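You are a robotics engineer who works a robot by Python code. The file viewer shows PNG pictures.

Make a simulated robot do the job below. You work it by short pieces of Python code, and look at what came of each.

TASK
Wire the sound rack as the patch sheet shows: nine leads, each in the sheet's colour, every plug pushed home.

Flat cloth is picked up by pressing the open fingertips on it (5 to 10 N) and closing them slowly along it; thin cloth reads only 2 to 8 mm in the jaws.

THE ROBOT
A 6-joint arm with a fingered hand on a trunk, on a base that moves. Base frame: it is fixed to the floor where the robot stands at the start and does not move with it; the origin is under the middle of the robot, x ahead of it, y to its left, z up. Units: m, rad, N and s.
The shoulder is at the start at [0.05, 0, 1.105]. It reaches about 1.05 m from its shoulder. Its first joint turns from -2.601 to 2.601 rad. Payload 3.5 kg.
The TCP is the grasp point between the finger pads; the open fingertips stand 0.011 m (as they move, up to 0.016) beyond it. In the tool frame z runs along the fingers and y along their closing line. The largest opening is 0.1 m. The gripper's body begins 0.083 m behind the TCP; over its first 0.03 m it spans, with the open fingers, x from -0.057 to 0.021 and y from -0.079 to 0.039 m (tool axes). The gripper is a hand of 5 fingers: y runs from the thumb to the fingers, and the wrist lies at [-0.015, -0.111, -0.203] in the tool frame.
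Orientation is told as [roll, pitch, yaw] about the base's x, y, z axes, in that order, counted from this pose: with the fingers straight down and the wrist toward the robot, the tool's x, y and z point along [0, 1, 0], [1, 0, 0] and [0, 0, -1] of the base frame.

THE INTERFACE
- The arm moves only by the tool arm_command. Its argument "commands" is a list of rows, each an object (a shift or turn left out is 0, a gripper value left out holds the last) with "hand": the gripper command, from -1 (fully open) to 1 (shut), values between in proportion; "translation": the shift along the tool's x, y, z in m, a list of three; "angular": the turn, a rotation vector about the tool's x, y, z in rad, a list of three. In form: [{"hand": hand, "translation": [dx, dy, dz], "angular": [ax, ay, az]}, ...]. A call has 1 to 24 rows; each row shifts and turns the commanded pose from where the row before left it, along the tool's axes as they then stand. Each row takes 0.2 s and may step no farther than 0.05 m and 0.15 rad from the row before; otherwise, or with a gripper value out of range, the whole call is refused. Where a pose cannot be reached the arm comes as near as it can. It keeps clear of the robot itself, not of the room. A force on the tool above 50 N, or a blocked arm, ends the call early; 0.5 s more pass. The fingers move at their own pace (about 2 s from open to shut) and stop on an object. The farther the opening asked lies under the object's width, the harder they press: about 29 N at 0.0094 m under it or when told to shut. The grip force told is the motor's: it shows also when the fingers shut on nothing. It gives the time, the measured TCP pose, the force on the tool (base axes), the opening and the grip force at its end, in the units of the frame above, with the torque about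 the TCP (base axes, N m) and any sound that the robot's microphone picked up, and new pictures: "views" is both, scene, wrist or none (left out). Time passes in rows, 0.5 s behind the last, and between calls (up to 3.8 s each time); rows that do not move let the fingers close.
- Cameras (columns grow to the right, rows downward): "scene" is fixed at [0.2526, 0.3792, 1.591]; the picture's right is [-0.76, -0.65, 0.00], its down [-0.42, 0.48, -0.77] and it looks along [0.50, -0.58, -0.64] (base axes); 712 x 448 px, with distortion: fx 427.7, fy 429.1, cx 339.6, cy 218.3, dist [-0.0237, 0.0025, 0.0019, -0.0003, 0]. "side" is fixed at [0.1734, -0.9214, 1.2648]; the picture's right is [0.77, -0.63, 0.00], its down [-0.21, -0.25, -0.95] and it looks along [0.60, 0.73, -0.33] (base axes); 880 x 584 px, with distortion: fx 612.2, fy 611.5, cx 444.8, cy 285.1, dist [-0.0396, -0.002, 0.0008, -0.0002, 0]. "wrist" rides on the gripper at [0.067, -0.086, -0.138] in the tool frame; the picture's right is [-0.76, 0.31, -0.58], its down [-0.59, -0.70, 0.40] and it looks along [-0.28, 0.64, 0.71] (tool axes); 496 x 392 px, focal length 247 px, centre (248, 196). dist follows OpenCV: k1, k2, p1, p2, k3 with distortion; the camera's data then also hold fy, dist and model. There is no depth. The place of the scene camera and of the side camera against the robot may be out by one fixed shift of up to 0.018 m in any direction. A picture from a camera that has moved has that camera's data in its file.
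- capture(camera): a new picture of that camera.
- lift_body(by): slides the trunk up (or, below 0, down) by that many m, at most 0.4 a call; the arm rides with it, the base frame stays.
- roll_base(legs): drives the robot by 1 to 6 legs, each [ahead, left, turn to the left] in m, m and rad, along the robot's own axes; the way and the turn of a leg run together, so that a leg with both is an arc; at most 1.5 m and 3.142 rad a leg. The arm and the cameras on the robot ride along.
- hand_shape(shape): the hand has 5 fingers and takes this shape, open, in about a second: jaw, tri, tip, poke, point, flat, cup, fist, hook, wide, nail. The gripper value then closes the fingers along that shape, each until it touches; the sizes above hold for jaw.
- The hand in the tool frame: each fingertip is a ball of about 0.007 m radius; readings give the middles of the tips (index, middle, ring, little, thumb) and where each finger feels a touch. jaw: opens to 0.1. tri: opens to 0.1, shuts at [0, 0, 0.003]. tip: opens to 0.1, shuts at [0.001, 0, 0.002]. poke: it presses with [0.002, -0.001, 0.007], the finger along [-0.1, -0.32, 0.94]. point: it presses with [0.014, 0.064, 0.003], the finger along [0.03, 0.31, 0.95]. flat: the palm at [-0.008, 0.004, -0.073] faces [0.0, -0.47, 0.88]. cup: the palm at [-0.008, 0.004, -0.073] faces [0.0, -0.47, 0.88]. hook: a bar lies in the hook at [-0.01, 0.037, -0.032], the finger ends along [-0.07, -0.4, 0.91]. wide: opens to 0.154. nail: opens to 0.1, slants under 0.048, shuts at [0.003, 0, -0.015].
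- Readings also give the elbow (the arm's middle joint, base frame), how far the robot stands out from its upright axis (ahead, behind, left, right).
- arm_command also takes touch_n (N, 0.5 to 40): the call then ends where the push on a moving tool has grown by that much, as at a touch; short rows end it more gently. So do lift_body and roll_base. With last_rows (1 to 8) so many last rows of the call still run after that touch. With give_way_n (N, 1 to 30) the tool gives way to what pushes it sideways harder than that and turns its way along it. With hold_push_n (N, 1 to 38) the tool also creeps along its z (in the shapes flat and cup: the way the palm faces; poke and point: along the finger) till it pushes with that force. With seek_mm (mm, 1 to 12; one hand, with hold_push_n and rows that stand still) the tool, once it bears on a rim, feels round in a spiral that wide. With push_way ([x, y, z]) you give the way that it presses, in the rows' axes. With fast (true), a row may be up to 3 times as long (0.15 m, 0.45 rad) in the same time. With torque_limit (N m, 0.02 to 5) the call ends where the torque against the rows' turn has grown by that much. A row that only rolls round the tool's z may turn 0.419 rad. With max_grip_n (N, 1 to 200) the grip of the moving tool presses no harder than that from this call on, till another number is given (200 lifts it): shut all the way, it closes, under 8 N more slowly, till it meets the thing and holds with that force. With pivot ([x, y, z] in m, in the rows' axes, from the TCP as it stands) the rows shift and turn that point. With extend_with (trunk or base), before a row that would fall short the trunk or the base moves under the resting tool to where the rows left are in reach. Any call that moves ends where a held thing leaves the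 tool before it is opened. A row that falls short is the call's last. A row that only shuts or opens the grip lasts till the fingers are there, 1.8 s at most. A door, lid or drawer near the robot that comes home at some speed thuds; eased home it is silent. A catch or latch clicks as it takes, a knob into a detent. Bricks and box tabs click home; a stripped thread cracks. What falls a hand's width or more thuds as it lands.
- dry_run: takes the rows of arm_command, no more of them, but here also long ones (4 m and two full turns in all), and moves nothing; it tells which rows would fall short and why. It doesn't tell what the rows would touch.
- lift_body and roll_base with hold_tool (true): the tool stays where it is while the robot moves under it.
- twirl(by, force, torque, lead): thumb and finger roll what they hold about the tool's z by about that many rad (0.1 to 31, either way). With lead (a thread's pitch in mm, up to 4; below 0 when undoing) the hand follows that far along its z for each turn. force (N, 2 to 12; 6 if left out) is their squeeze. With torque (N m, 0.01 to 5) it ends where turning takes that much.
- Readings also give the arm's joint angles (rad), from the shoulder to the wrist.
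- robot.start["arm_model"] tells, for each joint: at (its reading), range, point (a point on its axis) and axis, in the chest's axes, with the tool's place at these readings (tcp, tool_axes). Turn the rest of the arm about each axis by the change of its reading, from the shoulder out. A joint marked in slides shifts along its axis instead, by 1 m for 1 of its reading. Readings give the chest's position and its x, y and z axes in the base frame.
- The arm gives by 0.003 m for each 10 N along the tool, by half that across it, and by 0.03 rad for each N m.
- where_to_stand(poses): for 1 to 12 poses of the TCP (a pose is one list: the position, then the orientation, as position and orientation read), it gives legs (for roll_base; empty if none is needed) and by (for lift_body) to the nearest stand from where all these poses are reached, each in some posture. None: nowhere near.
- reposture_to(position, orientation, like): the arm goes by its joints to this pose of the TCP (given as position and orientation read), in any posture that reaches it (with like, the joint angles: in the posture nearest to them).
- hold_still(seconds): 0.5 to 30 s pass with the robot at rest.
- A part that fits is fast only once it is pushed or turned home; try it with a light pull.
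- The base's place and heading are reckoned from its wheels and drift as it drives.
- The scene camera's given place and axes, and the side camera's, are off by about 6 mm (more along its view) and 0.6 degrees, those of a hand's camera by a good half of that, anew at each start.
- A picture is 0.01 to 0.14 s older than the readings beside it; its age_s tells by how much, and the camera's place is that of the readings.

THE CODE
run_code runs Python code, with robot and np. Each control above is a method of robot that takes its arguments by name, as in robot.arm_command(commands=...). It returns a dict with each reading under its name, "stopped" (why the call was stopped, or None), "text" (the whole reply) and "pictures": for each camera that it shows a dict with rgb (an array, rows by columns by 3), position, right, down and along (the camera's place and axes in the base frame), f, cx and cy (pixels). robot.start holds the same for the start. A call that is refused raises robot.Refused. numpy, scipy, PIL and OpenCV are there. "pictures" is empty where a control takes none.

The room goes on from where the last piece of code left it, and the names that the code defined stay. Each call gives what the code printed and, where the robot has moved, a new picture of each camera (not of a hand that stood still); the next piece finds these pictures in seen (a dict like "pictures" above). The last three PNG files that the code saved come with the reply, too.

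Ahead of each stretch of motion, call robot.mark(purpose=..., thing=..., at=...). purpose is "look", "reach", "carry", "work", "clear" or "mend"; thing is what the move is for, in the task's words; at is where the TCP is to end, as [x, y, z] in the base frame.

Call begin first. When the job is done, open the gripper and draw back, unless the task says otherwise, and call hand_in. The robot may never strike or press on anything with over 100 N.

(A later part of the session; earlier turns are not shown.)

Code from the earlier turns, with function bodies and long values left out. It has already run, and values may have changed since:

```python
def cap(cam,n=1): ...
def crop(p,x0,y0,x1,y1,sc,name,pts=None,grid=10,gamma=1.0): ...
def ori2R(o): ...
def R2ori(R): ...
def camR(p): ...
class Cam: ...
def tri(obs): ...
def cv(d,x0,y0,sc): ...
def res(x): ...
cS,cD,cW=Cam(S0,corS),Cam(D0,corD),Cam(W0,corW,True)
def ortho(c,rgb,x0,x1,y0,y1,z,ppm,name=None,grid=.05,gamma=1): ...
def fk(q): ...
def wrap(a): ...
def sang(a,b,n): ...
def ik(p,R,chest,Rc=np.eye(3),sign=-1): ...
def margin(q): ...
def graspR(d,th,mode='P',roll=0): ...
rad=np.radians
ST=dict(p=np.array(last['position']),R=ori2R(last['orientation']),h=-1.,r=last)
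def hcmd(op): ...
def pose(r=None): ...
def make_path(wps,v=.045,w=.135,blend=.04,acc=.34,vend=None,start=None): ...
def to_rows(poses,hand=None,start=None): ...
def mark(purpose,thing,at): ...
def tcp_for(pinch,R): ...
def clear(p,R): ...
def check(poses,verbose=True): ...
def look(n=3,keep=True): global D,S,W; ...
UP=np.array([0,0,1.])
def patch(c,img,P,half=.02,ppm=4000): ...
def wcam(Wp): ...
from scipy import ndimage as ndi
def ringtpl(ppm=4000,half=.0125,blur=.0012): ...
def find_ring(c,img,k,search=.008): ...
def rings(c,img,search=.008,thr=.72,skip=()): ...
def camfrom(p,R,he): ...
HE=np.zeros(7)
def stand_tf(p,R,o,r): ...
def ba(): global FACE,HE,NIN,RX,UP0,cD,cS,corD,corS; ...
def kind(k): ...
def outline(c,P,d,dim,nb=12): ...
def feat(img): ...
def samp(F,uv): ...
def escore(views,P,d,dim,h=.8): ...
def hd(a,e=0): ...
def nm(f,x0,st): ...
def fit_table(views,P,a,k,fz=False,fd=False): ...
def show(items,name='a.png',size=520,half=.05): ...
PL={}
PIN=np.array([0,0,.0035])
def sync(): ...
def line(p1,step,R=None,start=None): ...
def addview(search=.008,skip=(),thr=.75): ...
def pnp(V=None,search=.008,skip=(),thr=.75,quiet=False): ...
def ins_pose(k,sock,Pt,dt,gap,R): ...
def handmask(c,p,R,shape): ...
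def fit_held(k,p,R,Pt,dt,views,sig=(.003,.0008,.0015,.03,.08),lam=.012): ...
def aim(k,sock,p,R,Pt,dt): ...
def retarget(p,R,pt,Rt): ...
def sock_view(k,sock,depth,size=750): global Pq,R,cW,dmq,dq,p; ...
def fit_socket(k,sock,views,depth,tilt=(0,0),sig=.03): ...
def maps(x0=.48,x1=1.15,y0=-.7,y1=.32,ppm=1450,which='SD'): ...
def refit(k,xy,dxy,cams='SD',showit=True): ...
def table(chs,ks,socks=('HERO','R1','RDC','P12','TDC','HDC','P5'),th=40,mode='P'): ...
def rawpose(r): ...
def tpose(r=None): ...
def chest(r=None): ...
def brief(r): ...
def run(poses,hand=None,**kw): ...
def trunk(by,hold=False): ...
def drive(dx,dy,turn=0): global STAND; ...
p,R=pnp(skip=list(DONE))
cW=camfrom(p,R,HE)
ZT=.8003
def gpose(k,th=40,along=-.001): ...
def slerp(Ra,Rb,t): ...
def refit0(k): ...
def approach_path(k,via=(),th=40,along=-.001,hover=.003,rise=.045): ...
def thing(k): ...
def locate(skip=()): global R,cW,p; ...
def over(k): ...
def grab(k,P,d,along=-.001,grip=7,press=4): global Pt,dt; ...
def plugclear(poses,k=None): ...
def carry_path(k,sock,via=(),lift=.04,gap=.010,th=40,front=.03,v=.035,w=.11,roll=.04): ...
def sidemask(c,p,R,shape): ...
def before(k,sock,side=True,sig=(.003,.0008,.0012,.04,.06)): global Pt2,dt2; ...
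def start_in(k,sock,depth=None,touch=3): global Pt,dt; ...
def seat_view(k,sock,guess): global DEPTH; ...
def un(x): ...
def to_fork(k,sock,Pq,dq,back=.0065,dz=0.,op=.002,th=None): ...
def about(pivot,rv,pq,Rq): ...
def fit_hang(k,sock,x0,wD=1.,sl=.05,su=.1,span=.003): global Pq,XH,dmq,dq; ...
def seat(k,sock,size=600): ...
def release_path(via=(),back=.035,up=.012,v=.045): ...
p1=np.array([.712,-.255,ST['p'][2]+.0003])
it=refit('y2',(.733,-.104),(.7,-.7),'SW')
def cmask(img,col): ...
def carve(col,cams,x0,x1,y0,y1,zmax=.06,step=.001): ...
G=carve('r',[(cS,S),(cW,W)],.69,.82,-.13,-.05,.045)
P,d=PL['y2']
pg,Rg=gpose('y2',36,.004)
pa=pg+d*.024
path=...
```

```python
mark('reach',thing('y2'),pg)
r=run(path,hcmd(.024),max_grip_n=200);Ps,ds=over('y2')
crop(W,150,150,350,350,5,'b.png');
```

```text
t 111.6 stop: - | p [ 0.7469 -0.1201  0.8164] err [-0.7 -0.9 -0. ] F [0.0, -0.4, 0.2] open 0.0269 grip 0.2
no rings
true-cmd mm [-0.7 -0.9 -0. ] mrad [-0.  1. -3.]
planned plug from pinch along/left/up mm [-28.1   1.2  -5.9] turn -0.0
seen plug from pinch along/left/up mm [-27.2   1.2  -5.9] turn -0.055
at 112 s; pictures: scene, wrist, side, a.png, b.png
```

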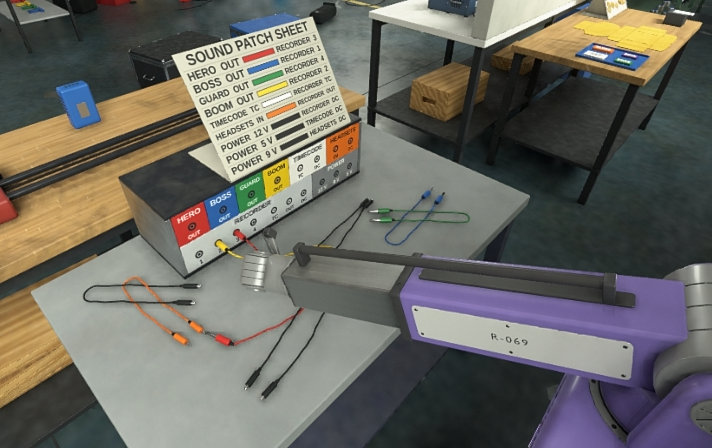

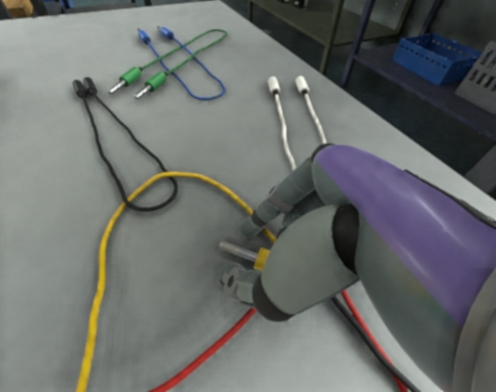

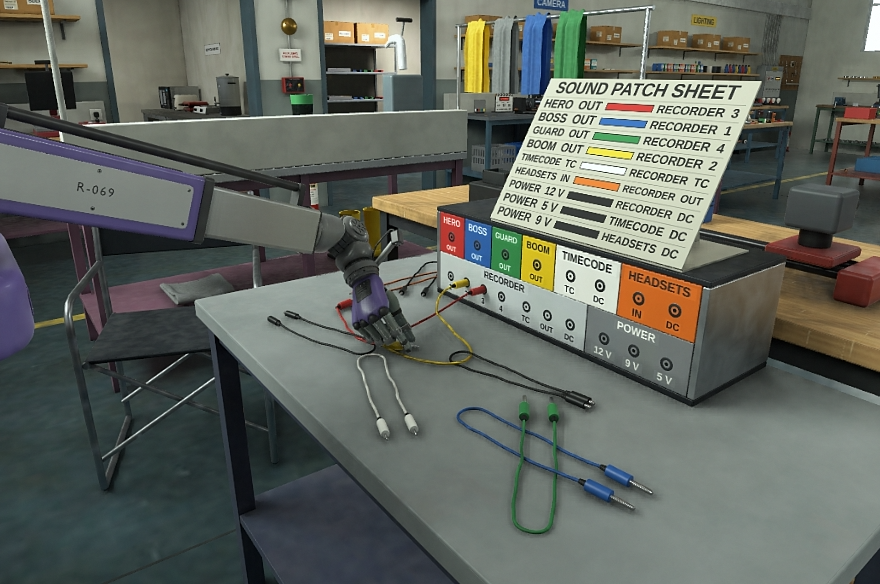

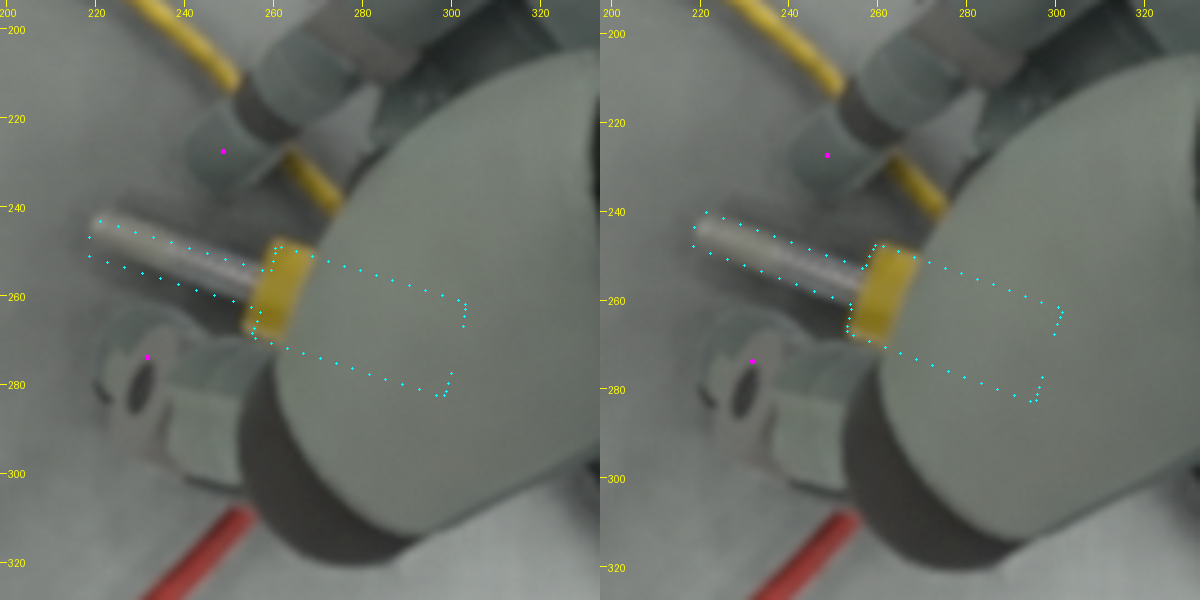

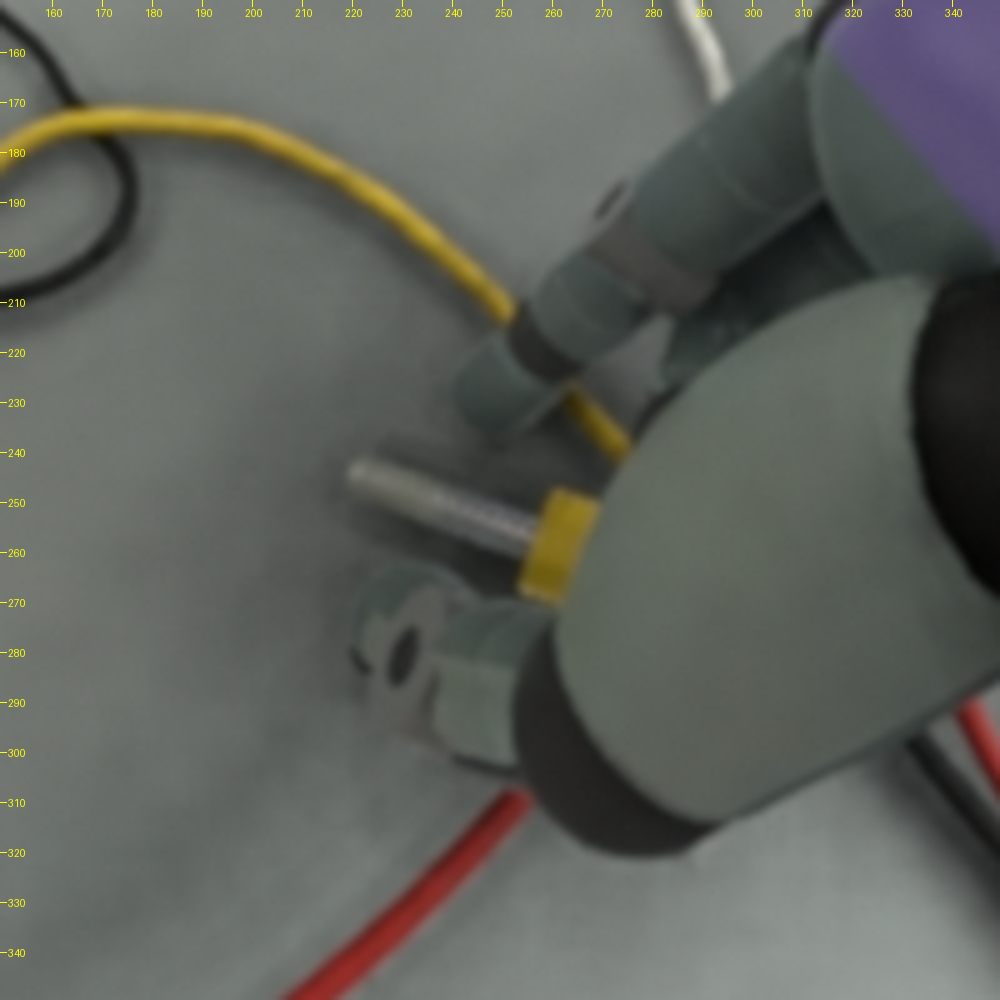

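```python
P=Ps.copy();d=PL['y2'][1]+ds;d/=np.linalg.norm(d);PL['y2']=(P,d)
pg,Rg=gpose('y2',36,.005);pg=pg+np.cross(UP,d)*.0007
p1,R1=retarget(p,R,pg+[0,0,.0005],Rg)
path=[(p1+d*.022,R1)]+line(p1,.005,start=(p1+d*.022,R1));check(path)
r=run(path,hcmd(.021));Ps,ds=over('y2')
crop(W,150,150,350,350,5,'b.png');
```

```text
6 rows; margin 0.027 (joint 6, row 5) max step [0.01 0.   0.   0.01 0.01 0.01 0.02] end [-0.23  1.22  0.    0.19 -0.77 -1.58  2.97] | table 0.017 (0, 11) rack 0.162 (0, 16)
t 113.8 stop: stopped in row 6: the held thing left the tool; the commanded pose is now t | p [ 0.7326 -0.1018  0.8136] err [-0.5  0.4  0.6] F [0.1, -0.7, 0.3] open 0.0237 grip 0.0
no rings
true-cmd mm [0. 0. 0.] mrad [0. 0. 0.]
planned plug from pinch along/left/up mm [-4.1 -1.8 -3.1] turn 0.0
seen plug from pinch along/left/up mm [-2.4 -3.2 -3.1] turn 0.141
at 114 s; pictures: scene, wrist, side, a.png, b.png
```

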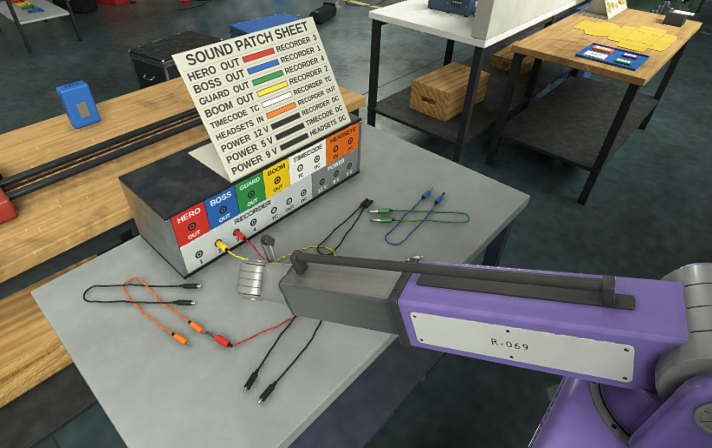

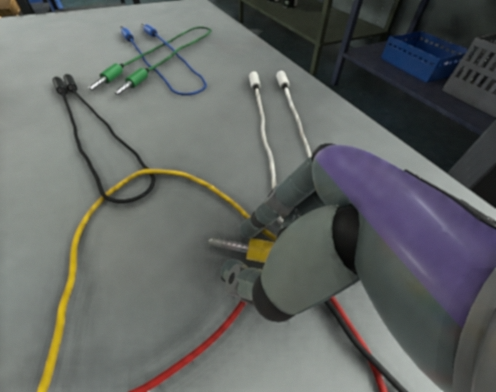

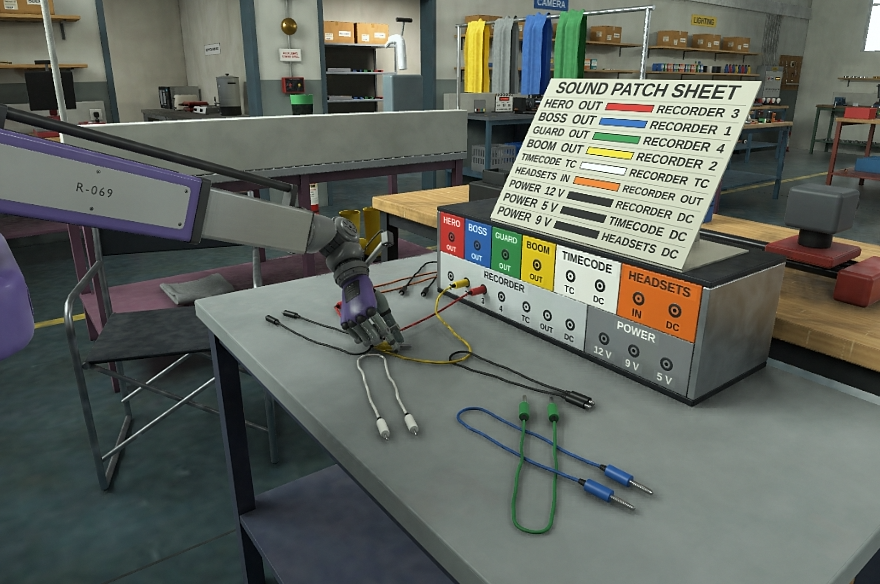

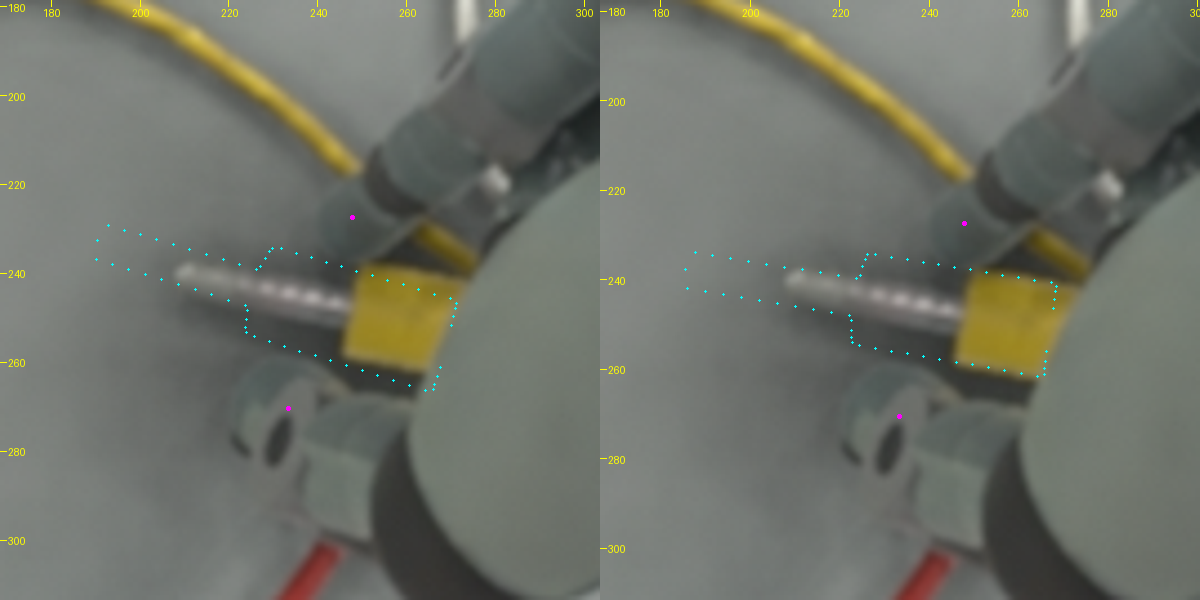

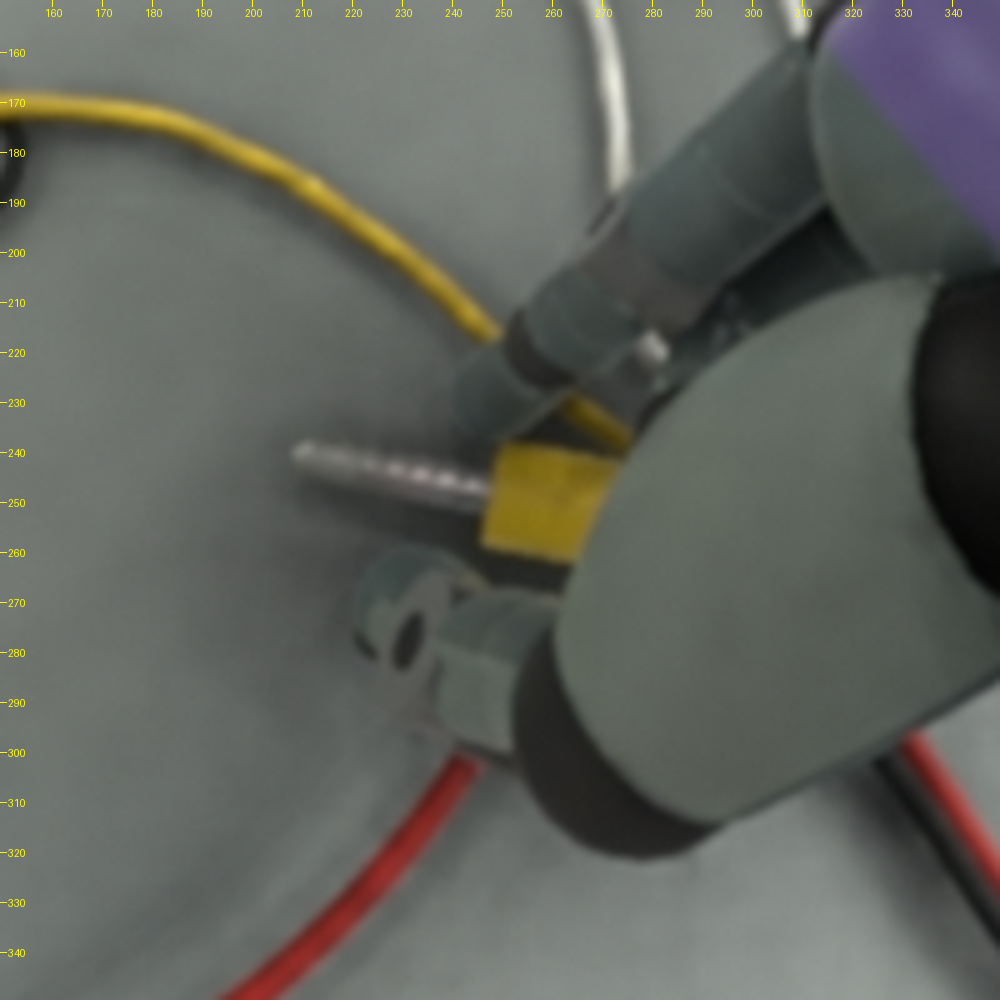

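```python
tipP=cW.onz((208.3,239.8),ZT+.0074);frontP=cW.onz((248.5,247.8),ZT+.0074);d=(tipP-frontP);print(tipP,frontP,np.linalg.norm(d));d/=np.linalg.norm(d)
Rg=graspR(d,rad(36),roll=.04);pn=tcp_for(frontP+d*.012,Rg);pn[2]=p[2]-.0003
p1,R1=retarget(p,R,pn,Rg)
mark('mend','yellow lead, second plug, by its pin',pn)
r=run([((ST['p']+p1)/2,slerp(ST['R'],R1,.5)),(p1,R1)]+[(p1,R1)]*3,[hcmd(.021)]*2+[1]*3,max_grip_n=9);print('tips',r['fingertips'][0],r['fingertips'][4])
robot.capture(camera='wrist');locate();crop(W,150,150,350,350,4,'b.png');
```

```text
[ 0.7518 -0.1224  0.8077] [ 0.7286 -0.1028  0.8077] 0.03039508679760156
t 117.5 stop: - | p [ 0.7354 -0.1091  0.8152] err [-0.7  0.1  1.9] F [0.1, -0.5, 3.4] open 0.003 grip 4.6
    mean force: [0.22, 0.02, 1.86]
    touch: [[0.0001, 0.0078, 0.0039], -, -, -, [-0.0001, 0.0061, 0.0051]]
tips [0.0008, 0.0128, 0.0032] [0.0032, 0.0027, 0.0025]
no rings
true-cmd mm [-0.7  0.1  1.9] mrad [ 4. -2. -1.]
at 118 s; pictures: scene, wrist, side, b.png
```

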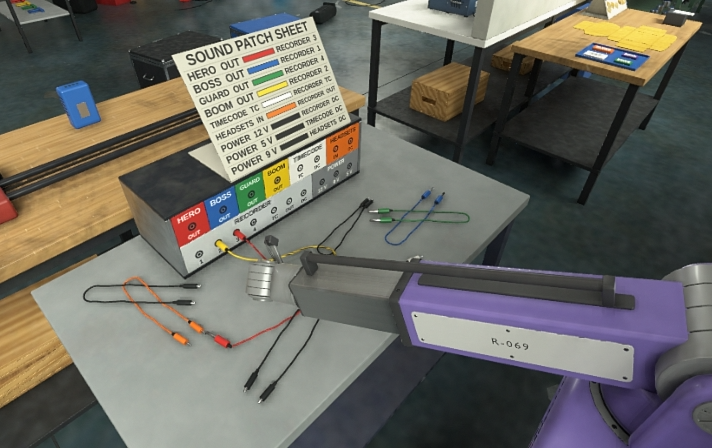

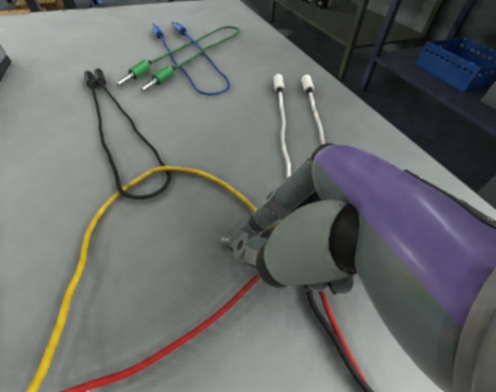

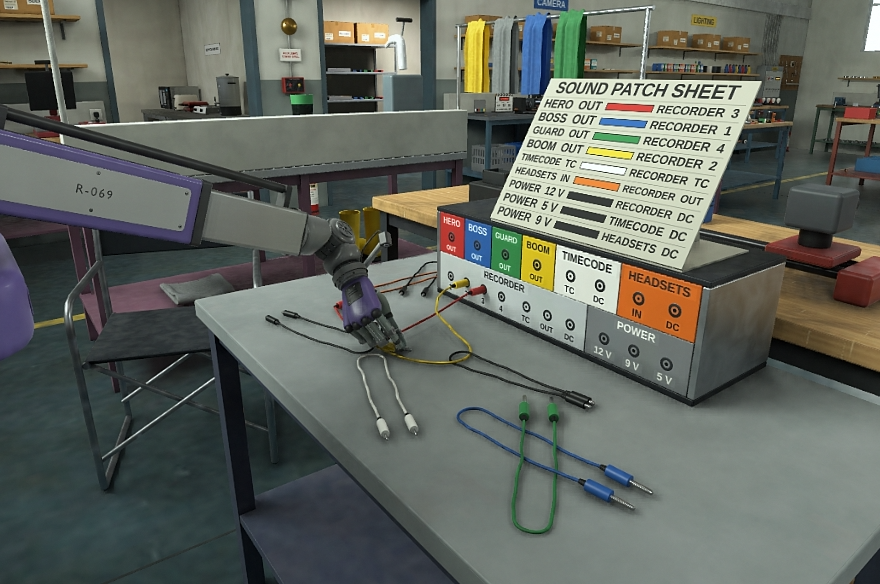

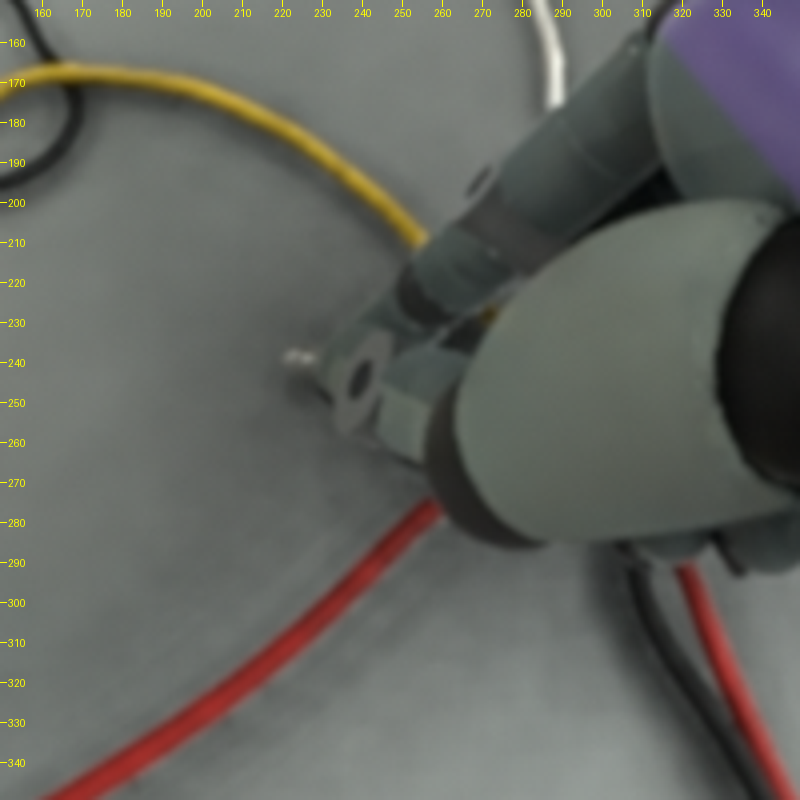

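```python
Re=graspR(hd(rad(-5)),rad(40),roll=.04)
pe=np.array([.80,-.116,ST['p'][2]+.0003])
path=make_path([([.757,-.119,ST['p'][2]],slerp(ST['R'],Re,.5)),(pe,Re)],v=.01,w=.08,blend=.02);check(path)
mark('mend','yellow lead, second plug, by its pin',pe)
r=run(path);print('tips',r['fingertips'][0],r['fingertips'][4])
locate();crop(W,100,120,400,392,4,'b.png');ortho(cD,D['rgb'],.62,1.0,-.35,.05,ZT+.005,2400,'a.png');
```

```text
11 rows; margin 0.110 (joint 6, row 0) max step [0.01 0.01 0.   0.01 0.03 0.06 0.04] end [-0.14  1.17  0.    0.14 -0.99 -0.94  2.58] | table 0.014 (10, 10) rack 0.162 (10, 1)
t 119.4 stop: stopped in row 6: the held thing left the tool; the commanded pose is now t | p [ 0.7554 -0.1176  0.8139] err [-44.6  -1.6   0.3] F [-0.5, 0.5, 0.0] open 0.0 grip 5.5
tips [0.0022, 0.0089, 0.0017] [0.0031, 0.0009, 0.0009]
pnp 3 rings; shift [ 0.4  0.3 -0.7  0.5 -0.5 -1.2] rms px 0.04 bad []
true-cmd mm [ 0.4  0.3 -0.7] mrad [-0.  1.  1.]
at 119 s; pictures: scene, wrist, side, b.png, a.png
```

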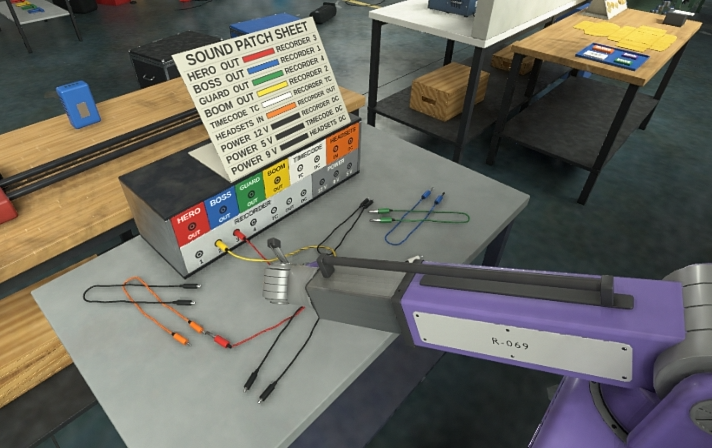

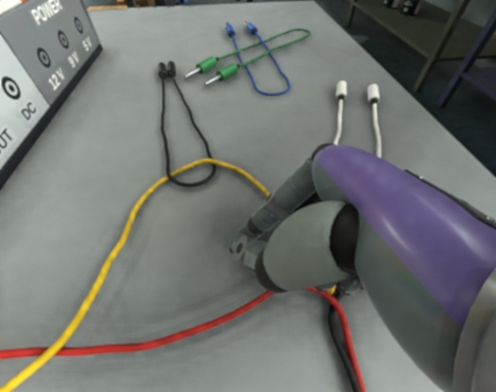

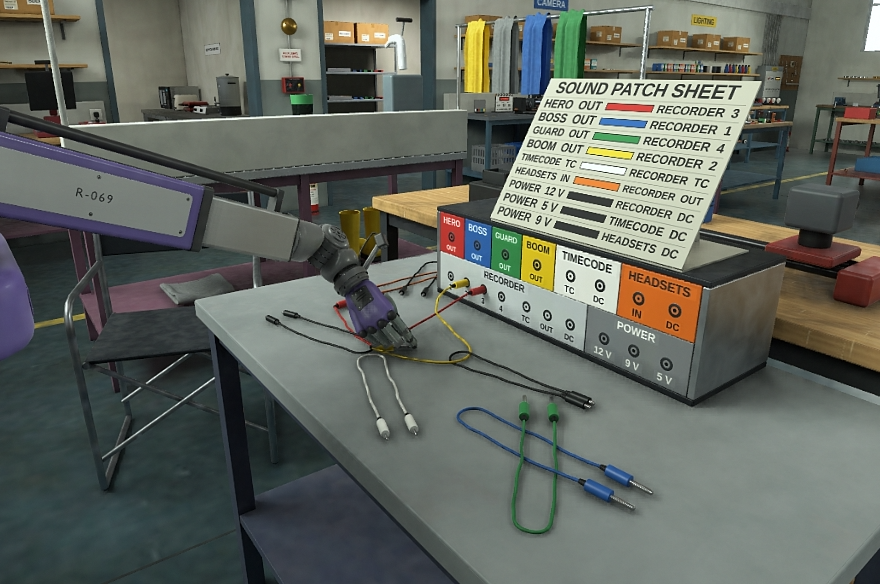

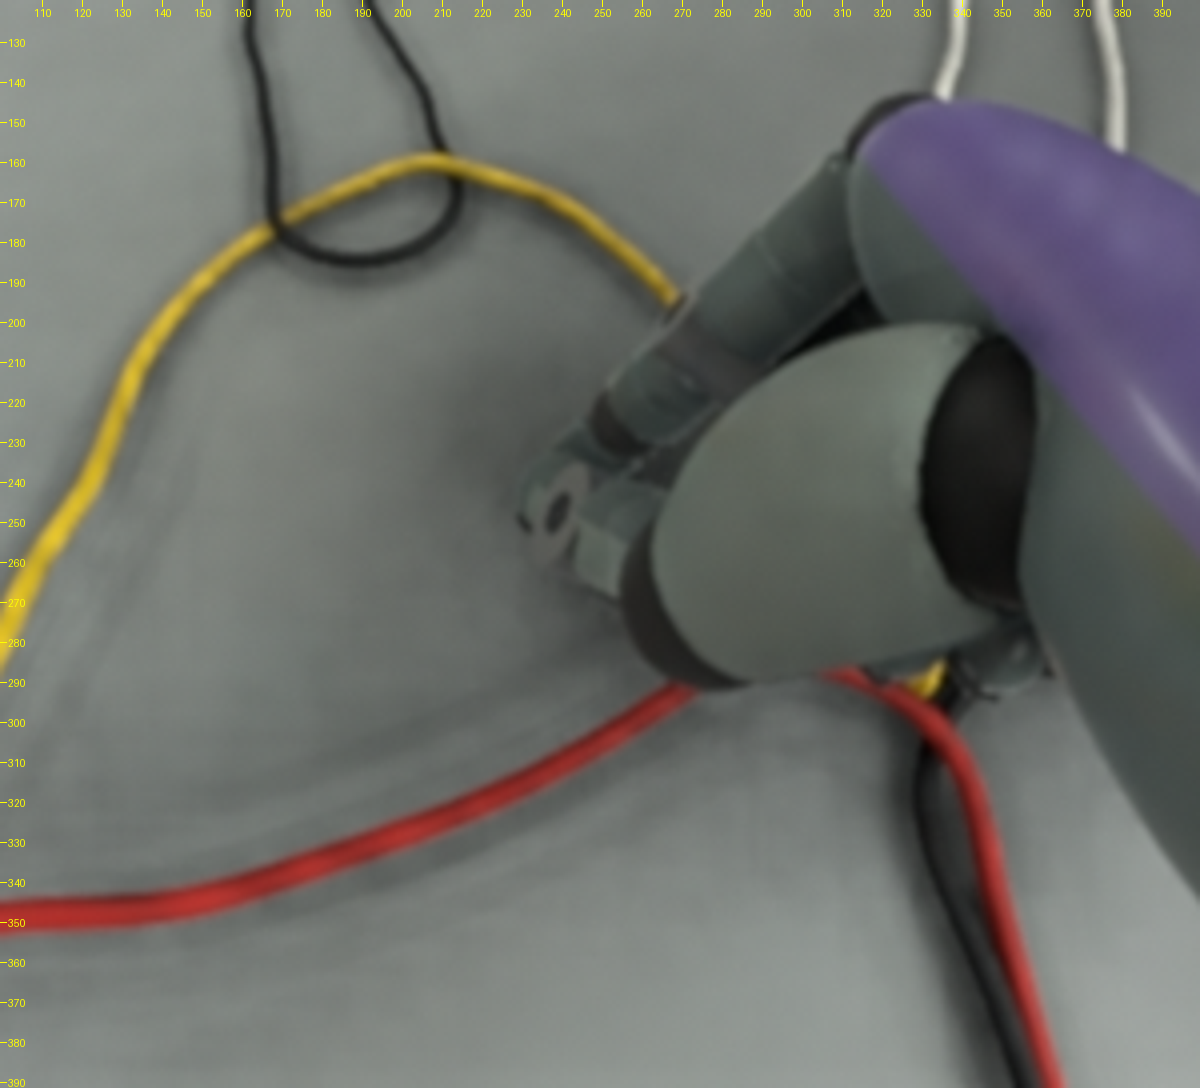

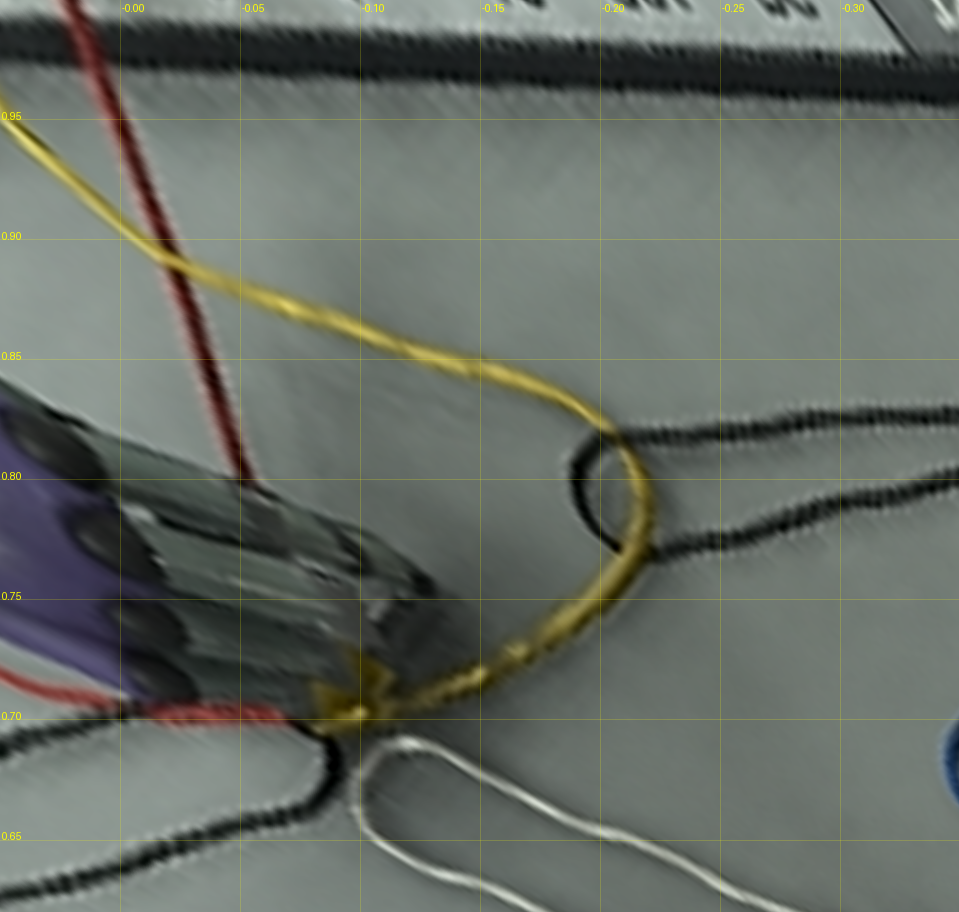

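```python
ST['p'],ST['R']=(p+ST['p'])/2,R.copy()
d=hd(rad(-42));Rg=graspR(d,rad(36),roll=.04);pn=tcp_for(frontP+d*.016,Rg);pn[2]=ZT+.018
path=make_path([(ST['p']+[0,0,.008],ST['R']),(pn,Rg)],v=.01,w=.1,blend=.01);check(path)
mark('mend','yellow lead, second plug, by its pin',pn)
r=run(path,hcmd(.026),max_grip_n=200);locate();crop(W,150,150,350,350,5,'b.png');
```

```text
6 rows; margin 0.088 (joint 6, row 5) max step [0.01 0.01 0.   0.01 0.03 0.07 0.05] end [-0.22  1.22  0.    0.18 -0.8  -1.53  2.91] | table 0.019 (0, 10) rack 0.177 (5, 16)
t 121.0 stop: - | p [ 0.7376 -0.1106  0.8178] err [-1.3  1.5 -0.5] F [1.0, 0.6, 0.0] open 0.0249 grip 0.1
no rings
true-cmd mm [-1.3  1.5 -0.5] mrad [ 2. -0. -1.]
at 121 s; pictures: scene, wrist, side, b.png
```

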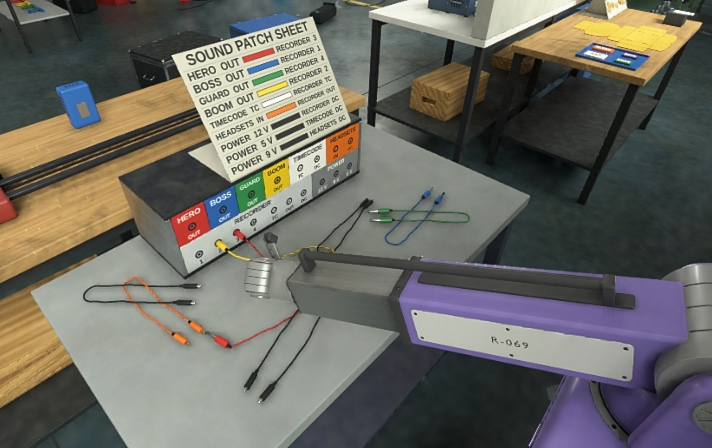

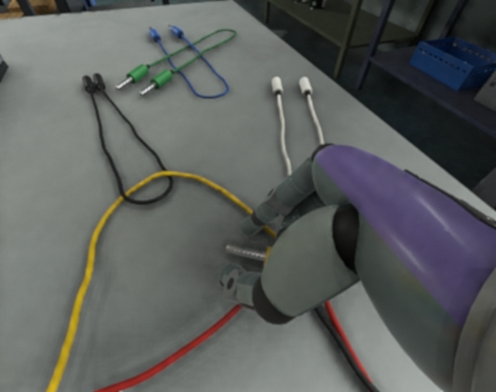

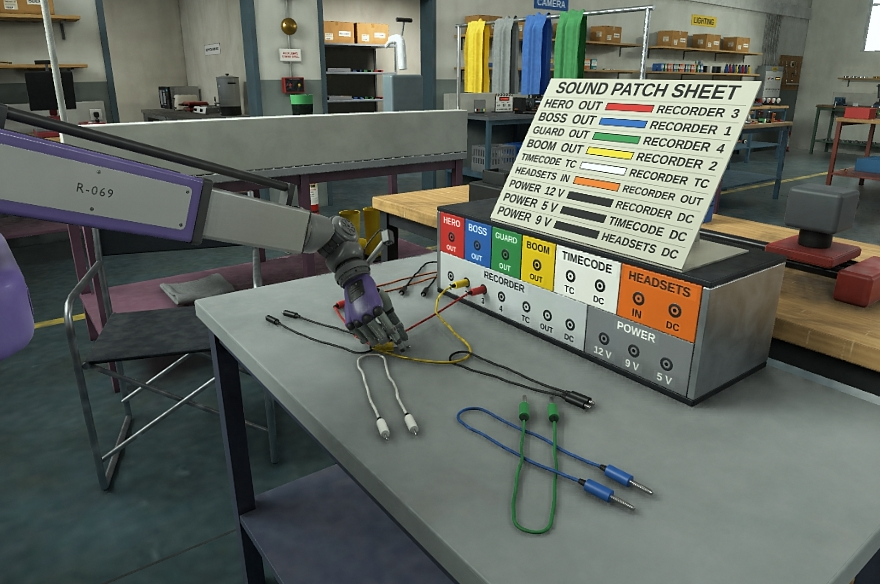

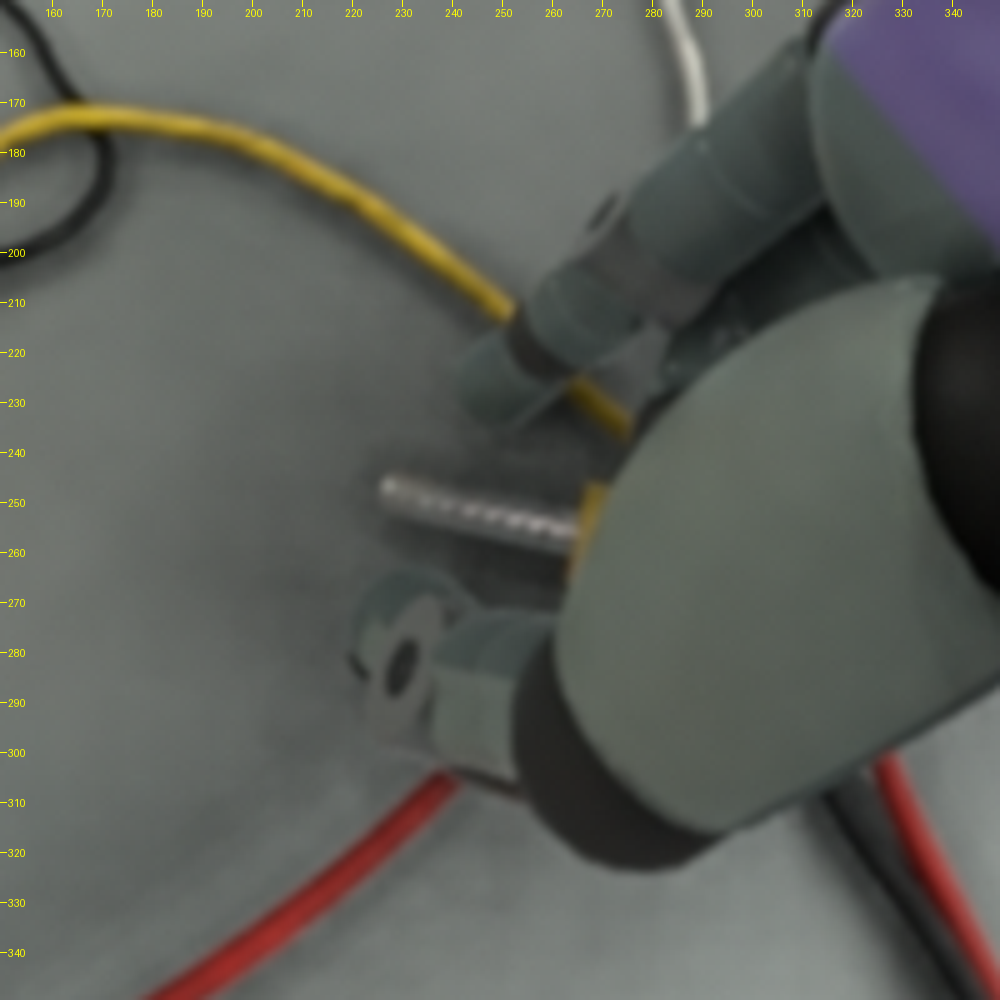

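```python
p=(p+ST['p'])/2;cW=camfrom(p,R,HE)
tipP=cW.onz((226,246.8),ZT+.0074);frontP=cW.onz((265.3,256),ZT+.0074);d=(tipP-frontP);print(tipP,frontP,np.linalg.norm(d));d/=np.linalg.norm(d)
def press_close(P,d,th,grip=12,press=4,op=.022,roll=.03,n=3):
    Rg=graspR(d,th,roll=roll); tgt=P+np.cross(UP,d)*.0007-Rg@PIN; tgt[2]=ZT+.0093-(Rg@PIN)[2]
    p1,R1=retarget(p,R,tgt,Rg); down=[float(v) for v in R1.T@[0,0,-1.]]
    path=[((ST['p']+p1)/2,slerp(ST['R'],R1,.5))]+[(p1,R1)]*(3+n)
    r=run(path,[hcmd(op)]*4+[1]*n,hold_push_n=press,push_way=down,max_grip_n=grip)
    print('tips',r['fingertips'][0],r['fingertips'][4]); robot.capture(camera='wrist'); return r
r=press_close(frontP+d*.012,d,rad(36),grip=10,op=.02)
locate();crop(W,150,150,350,350,4,'b.png');
```

```text
[ 0.7484 -0.1222  0.8077] [ 0.7247 -0.1038  0.8077] 0.029907814730052298
t 123.6 stop: - | p [ 0.7331 -0.1103  0.8124] err [-0.5 -0.1 -0.3] F [2.0, 0.1, 11.8] open 0.0 grip 5.1
    mean force: [0.11, 0.38, 3.89]
    touch: [[-0.0003, 0.0006, 0.0027], -, -, -, [0.0003, -0.0025, 0.0038]]
tips [0.0027, 0.003, 0.0012] [0.0022, -0.0064, 0.0018]
no rings
true-cmd mm [-0.5 -0.1 -0.3] mrad [ 2. -3. -4.]
at 124 s; pictures: scene, wrist, side, b.png
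```

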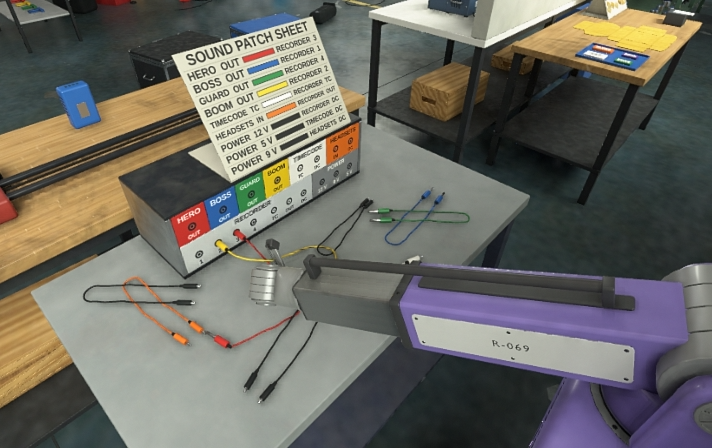

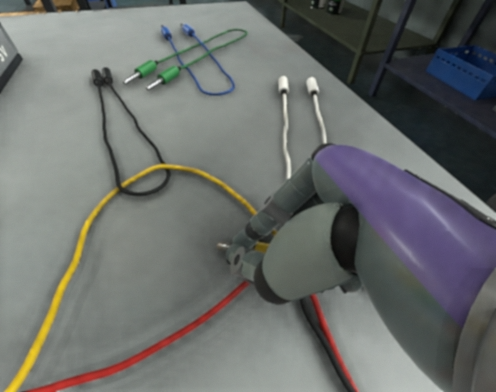

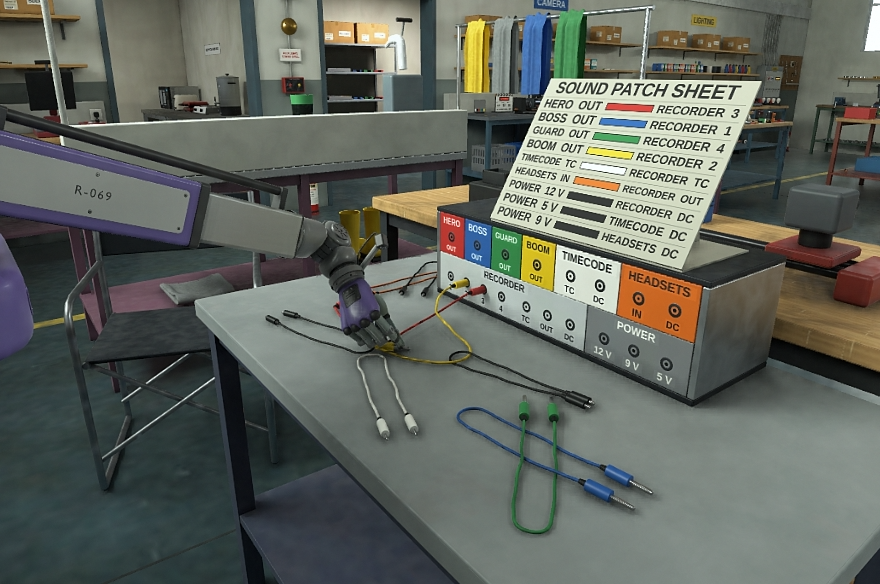

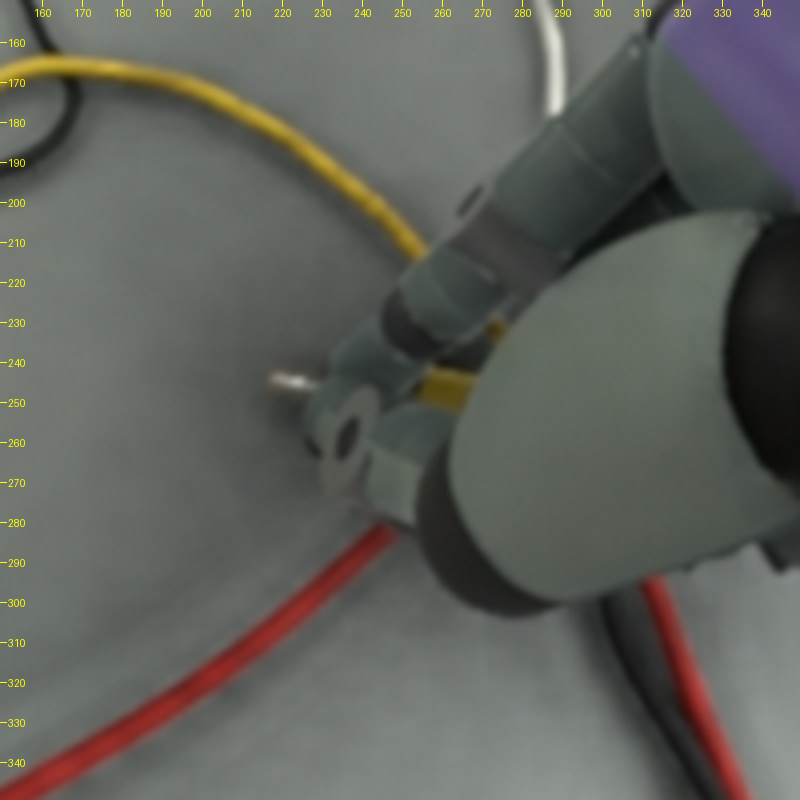

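```python
B0=frontP-d*.039
ST['p']=np.r_[ST['p'][:2],p[2]]
path=[about(B0,UP*rad(28)*t,ST['p']+[0,0,.0008],ST['R']) for t in(.1,.3,.5,.7,.9,1)];check(path)
mark('mend','yellow lead, second plug, by its pin',path[-1][0])
r=run(path)
r=run([(ST['p']+[0,0,.0005],ST['R'])]*2,hcmd(.021),max_grip_n=200);robot.capture(camera='wrist')
locate();crop(W,150,150,350,350,5,'b.png');
```

```text
6 rows; margin 0.150 (joint 6, row 0) max step [0.   0.01 0.   0.01 0.03 0.08 0.05] end [-0.22  1.17  0.    0.11 -0.94 -1.1   2.61] | table 0.018 (0, 11) rack 0.191 (0, 16)
t 125.4 stop: - | p [ 0.7412 -0.0893  0.8119] err [-1.9 -1.3 -1.3] F [-1.2, -2.4, 9.2] open 0.0 grip 10.4
    touch: [[0.0012, 0.0048, 0.0063], -, -, -, [0.0009, 0.0008, 0.0038]]
t 128.2 stop: - | p [ 0.7428 -0.0876  0.8119] err [-0.3  0.4 -1.8] F [0.4, 1.5, 2.7] open 0.0224 grip 0.0
pnp 3 rings; shift [-0.9 -0.9 -0.6 -0.3 -0.3  0.4] rms px 0.04 bad []
true-cmd mm [-1.2 -0.5 -2.4] mrad [-2.  1. -4.]
at 129 s; pictures: scene, wrist, side, b.png
```

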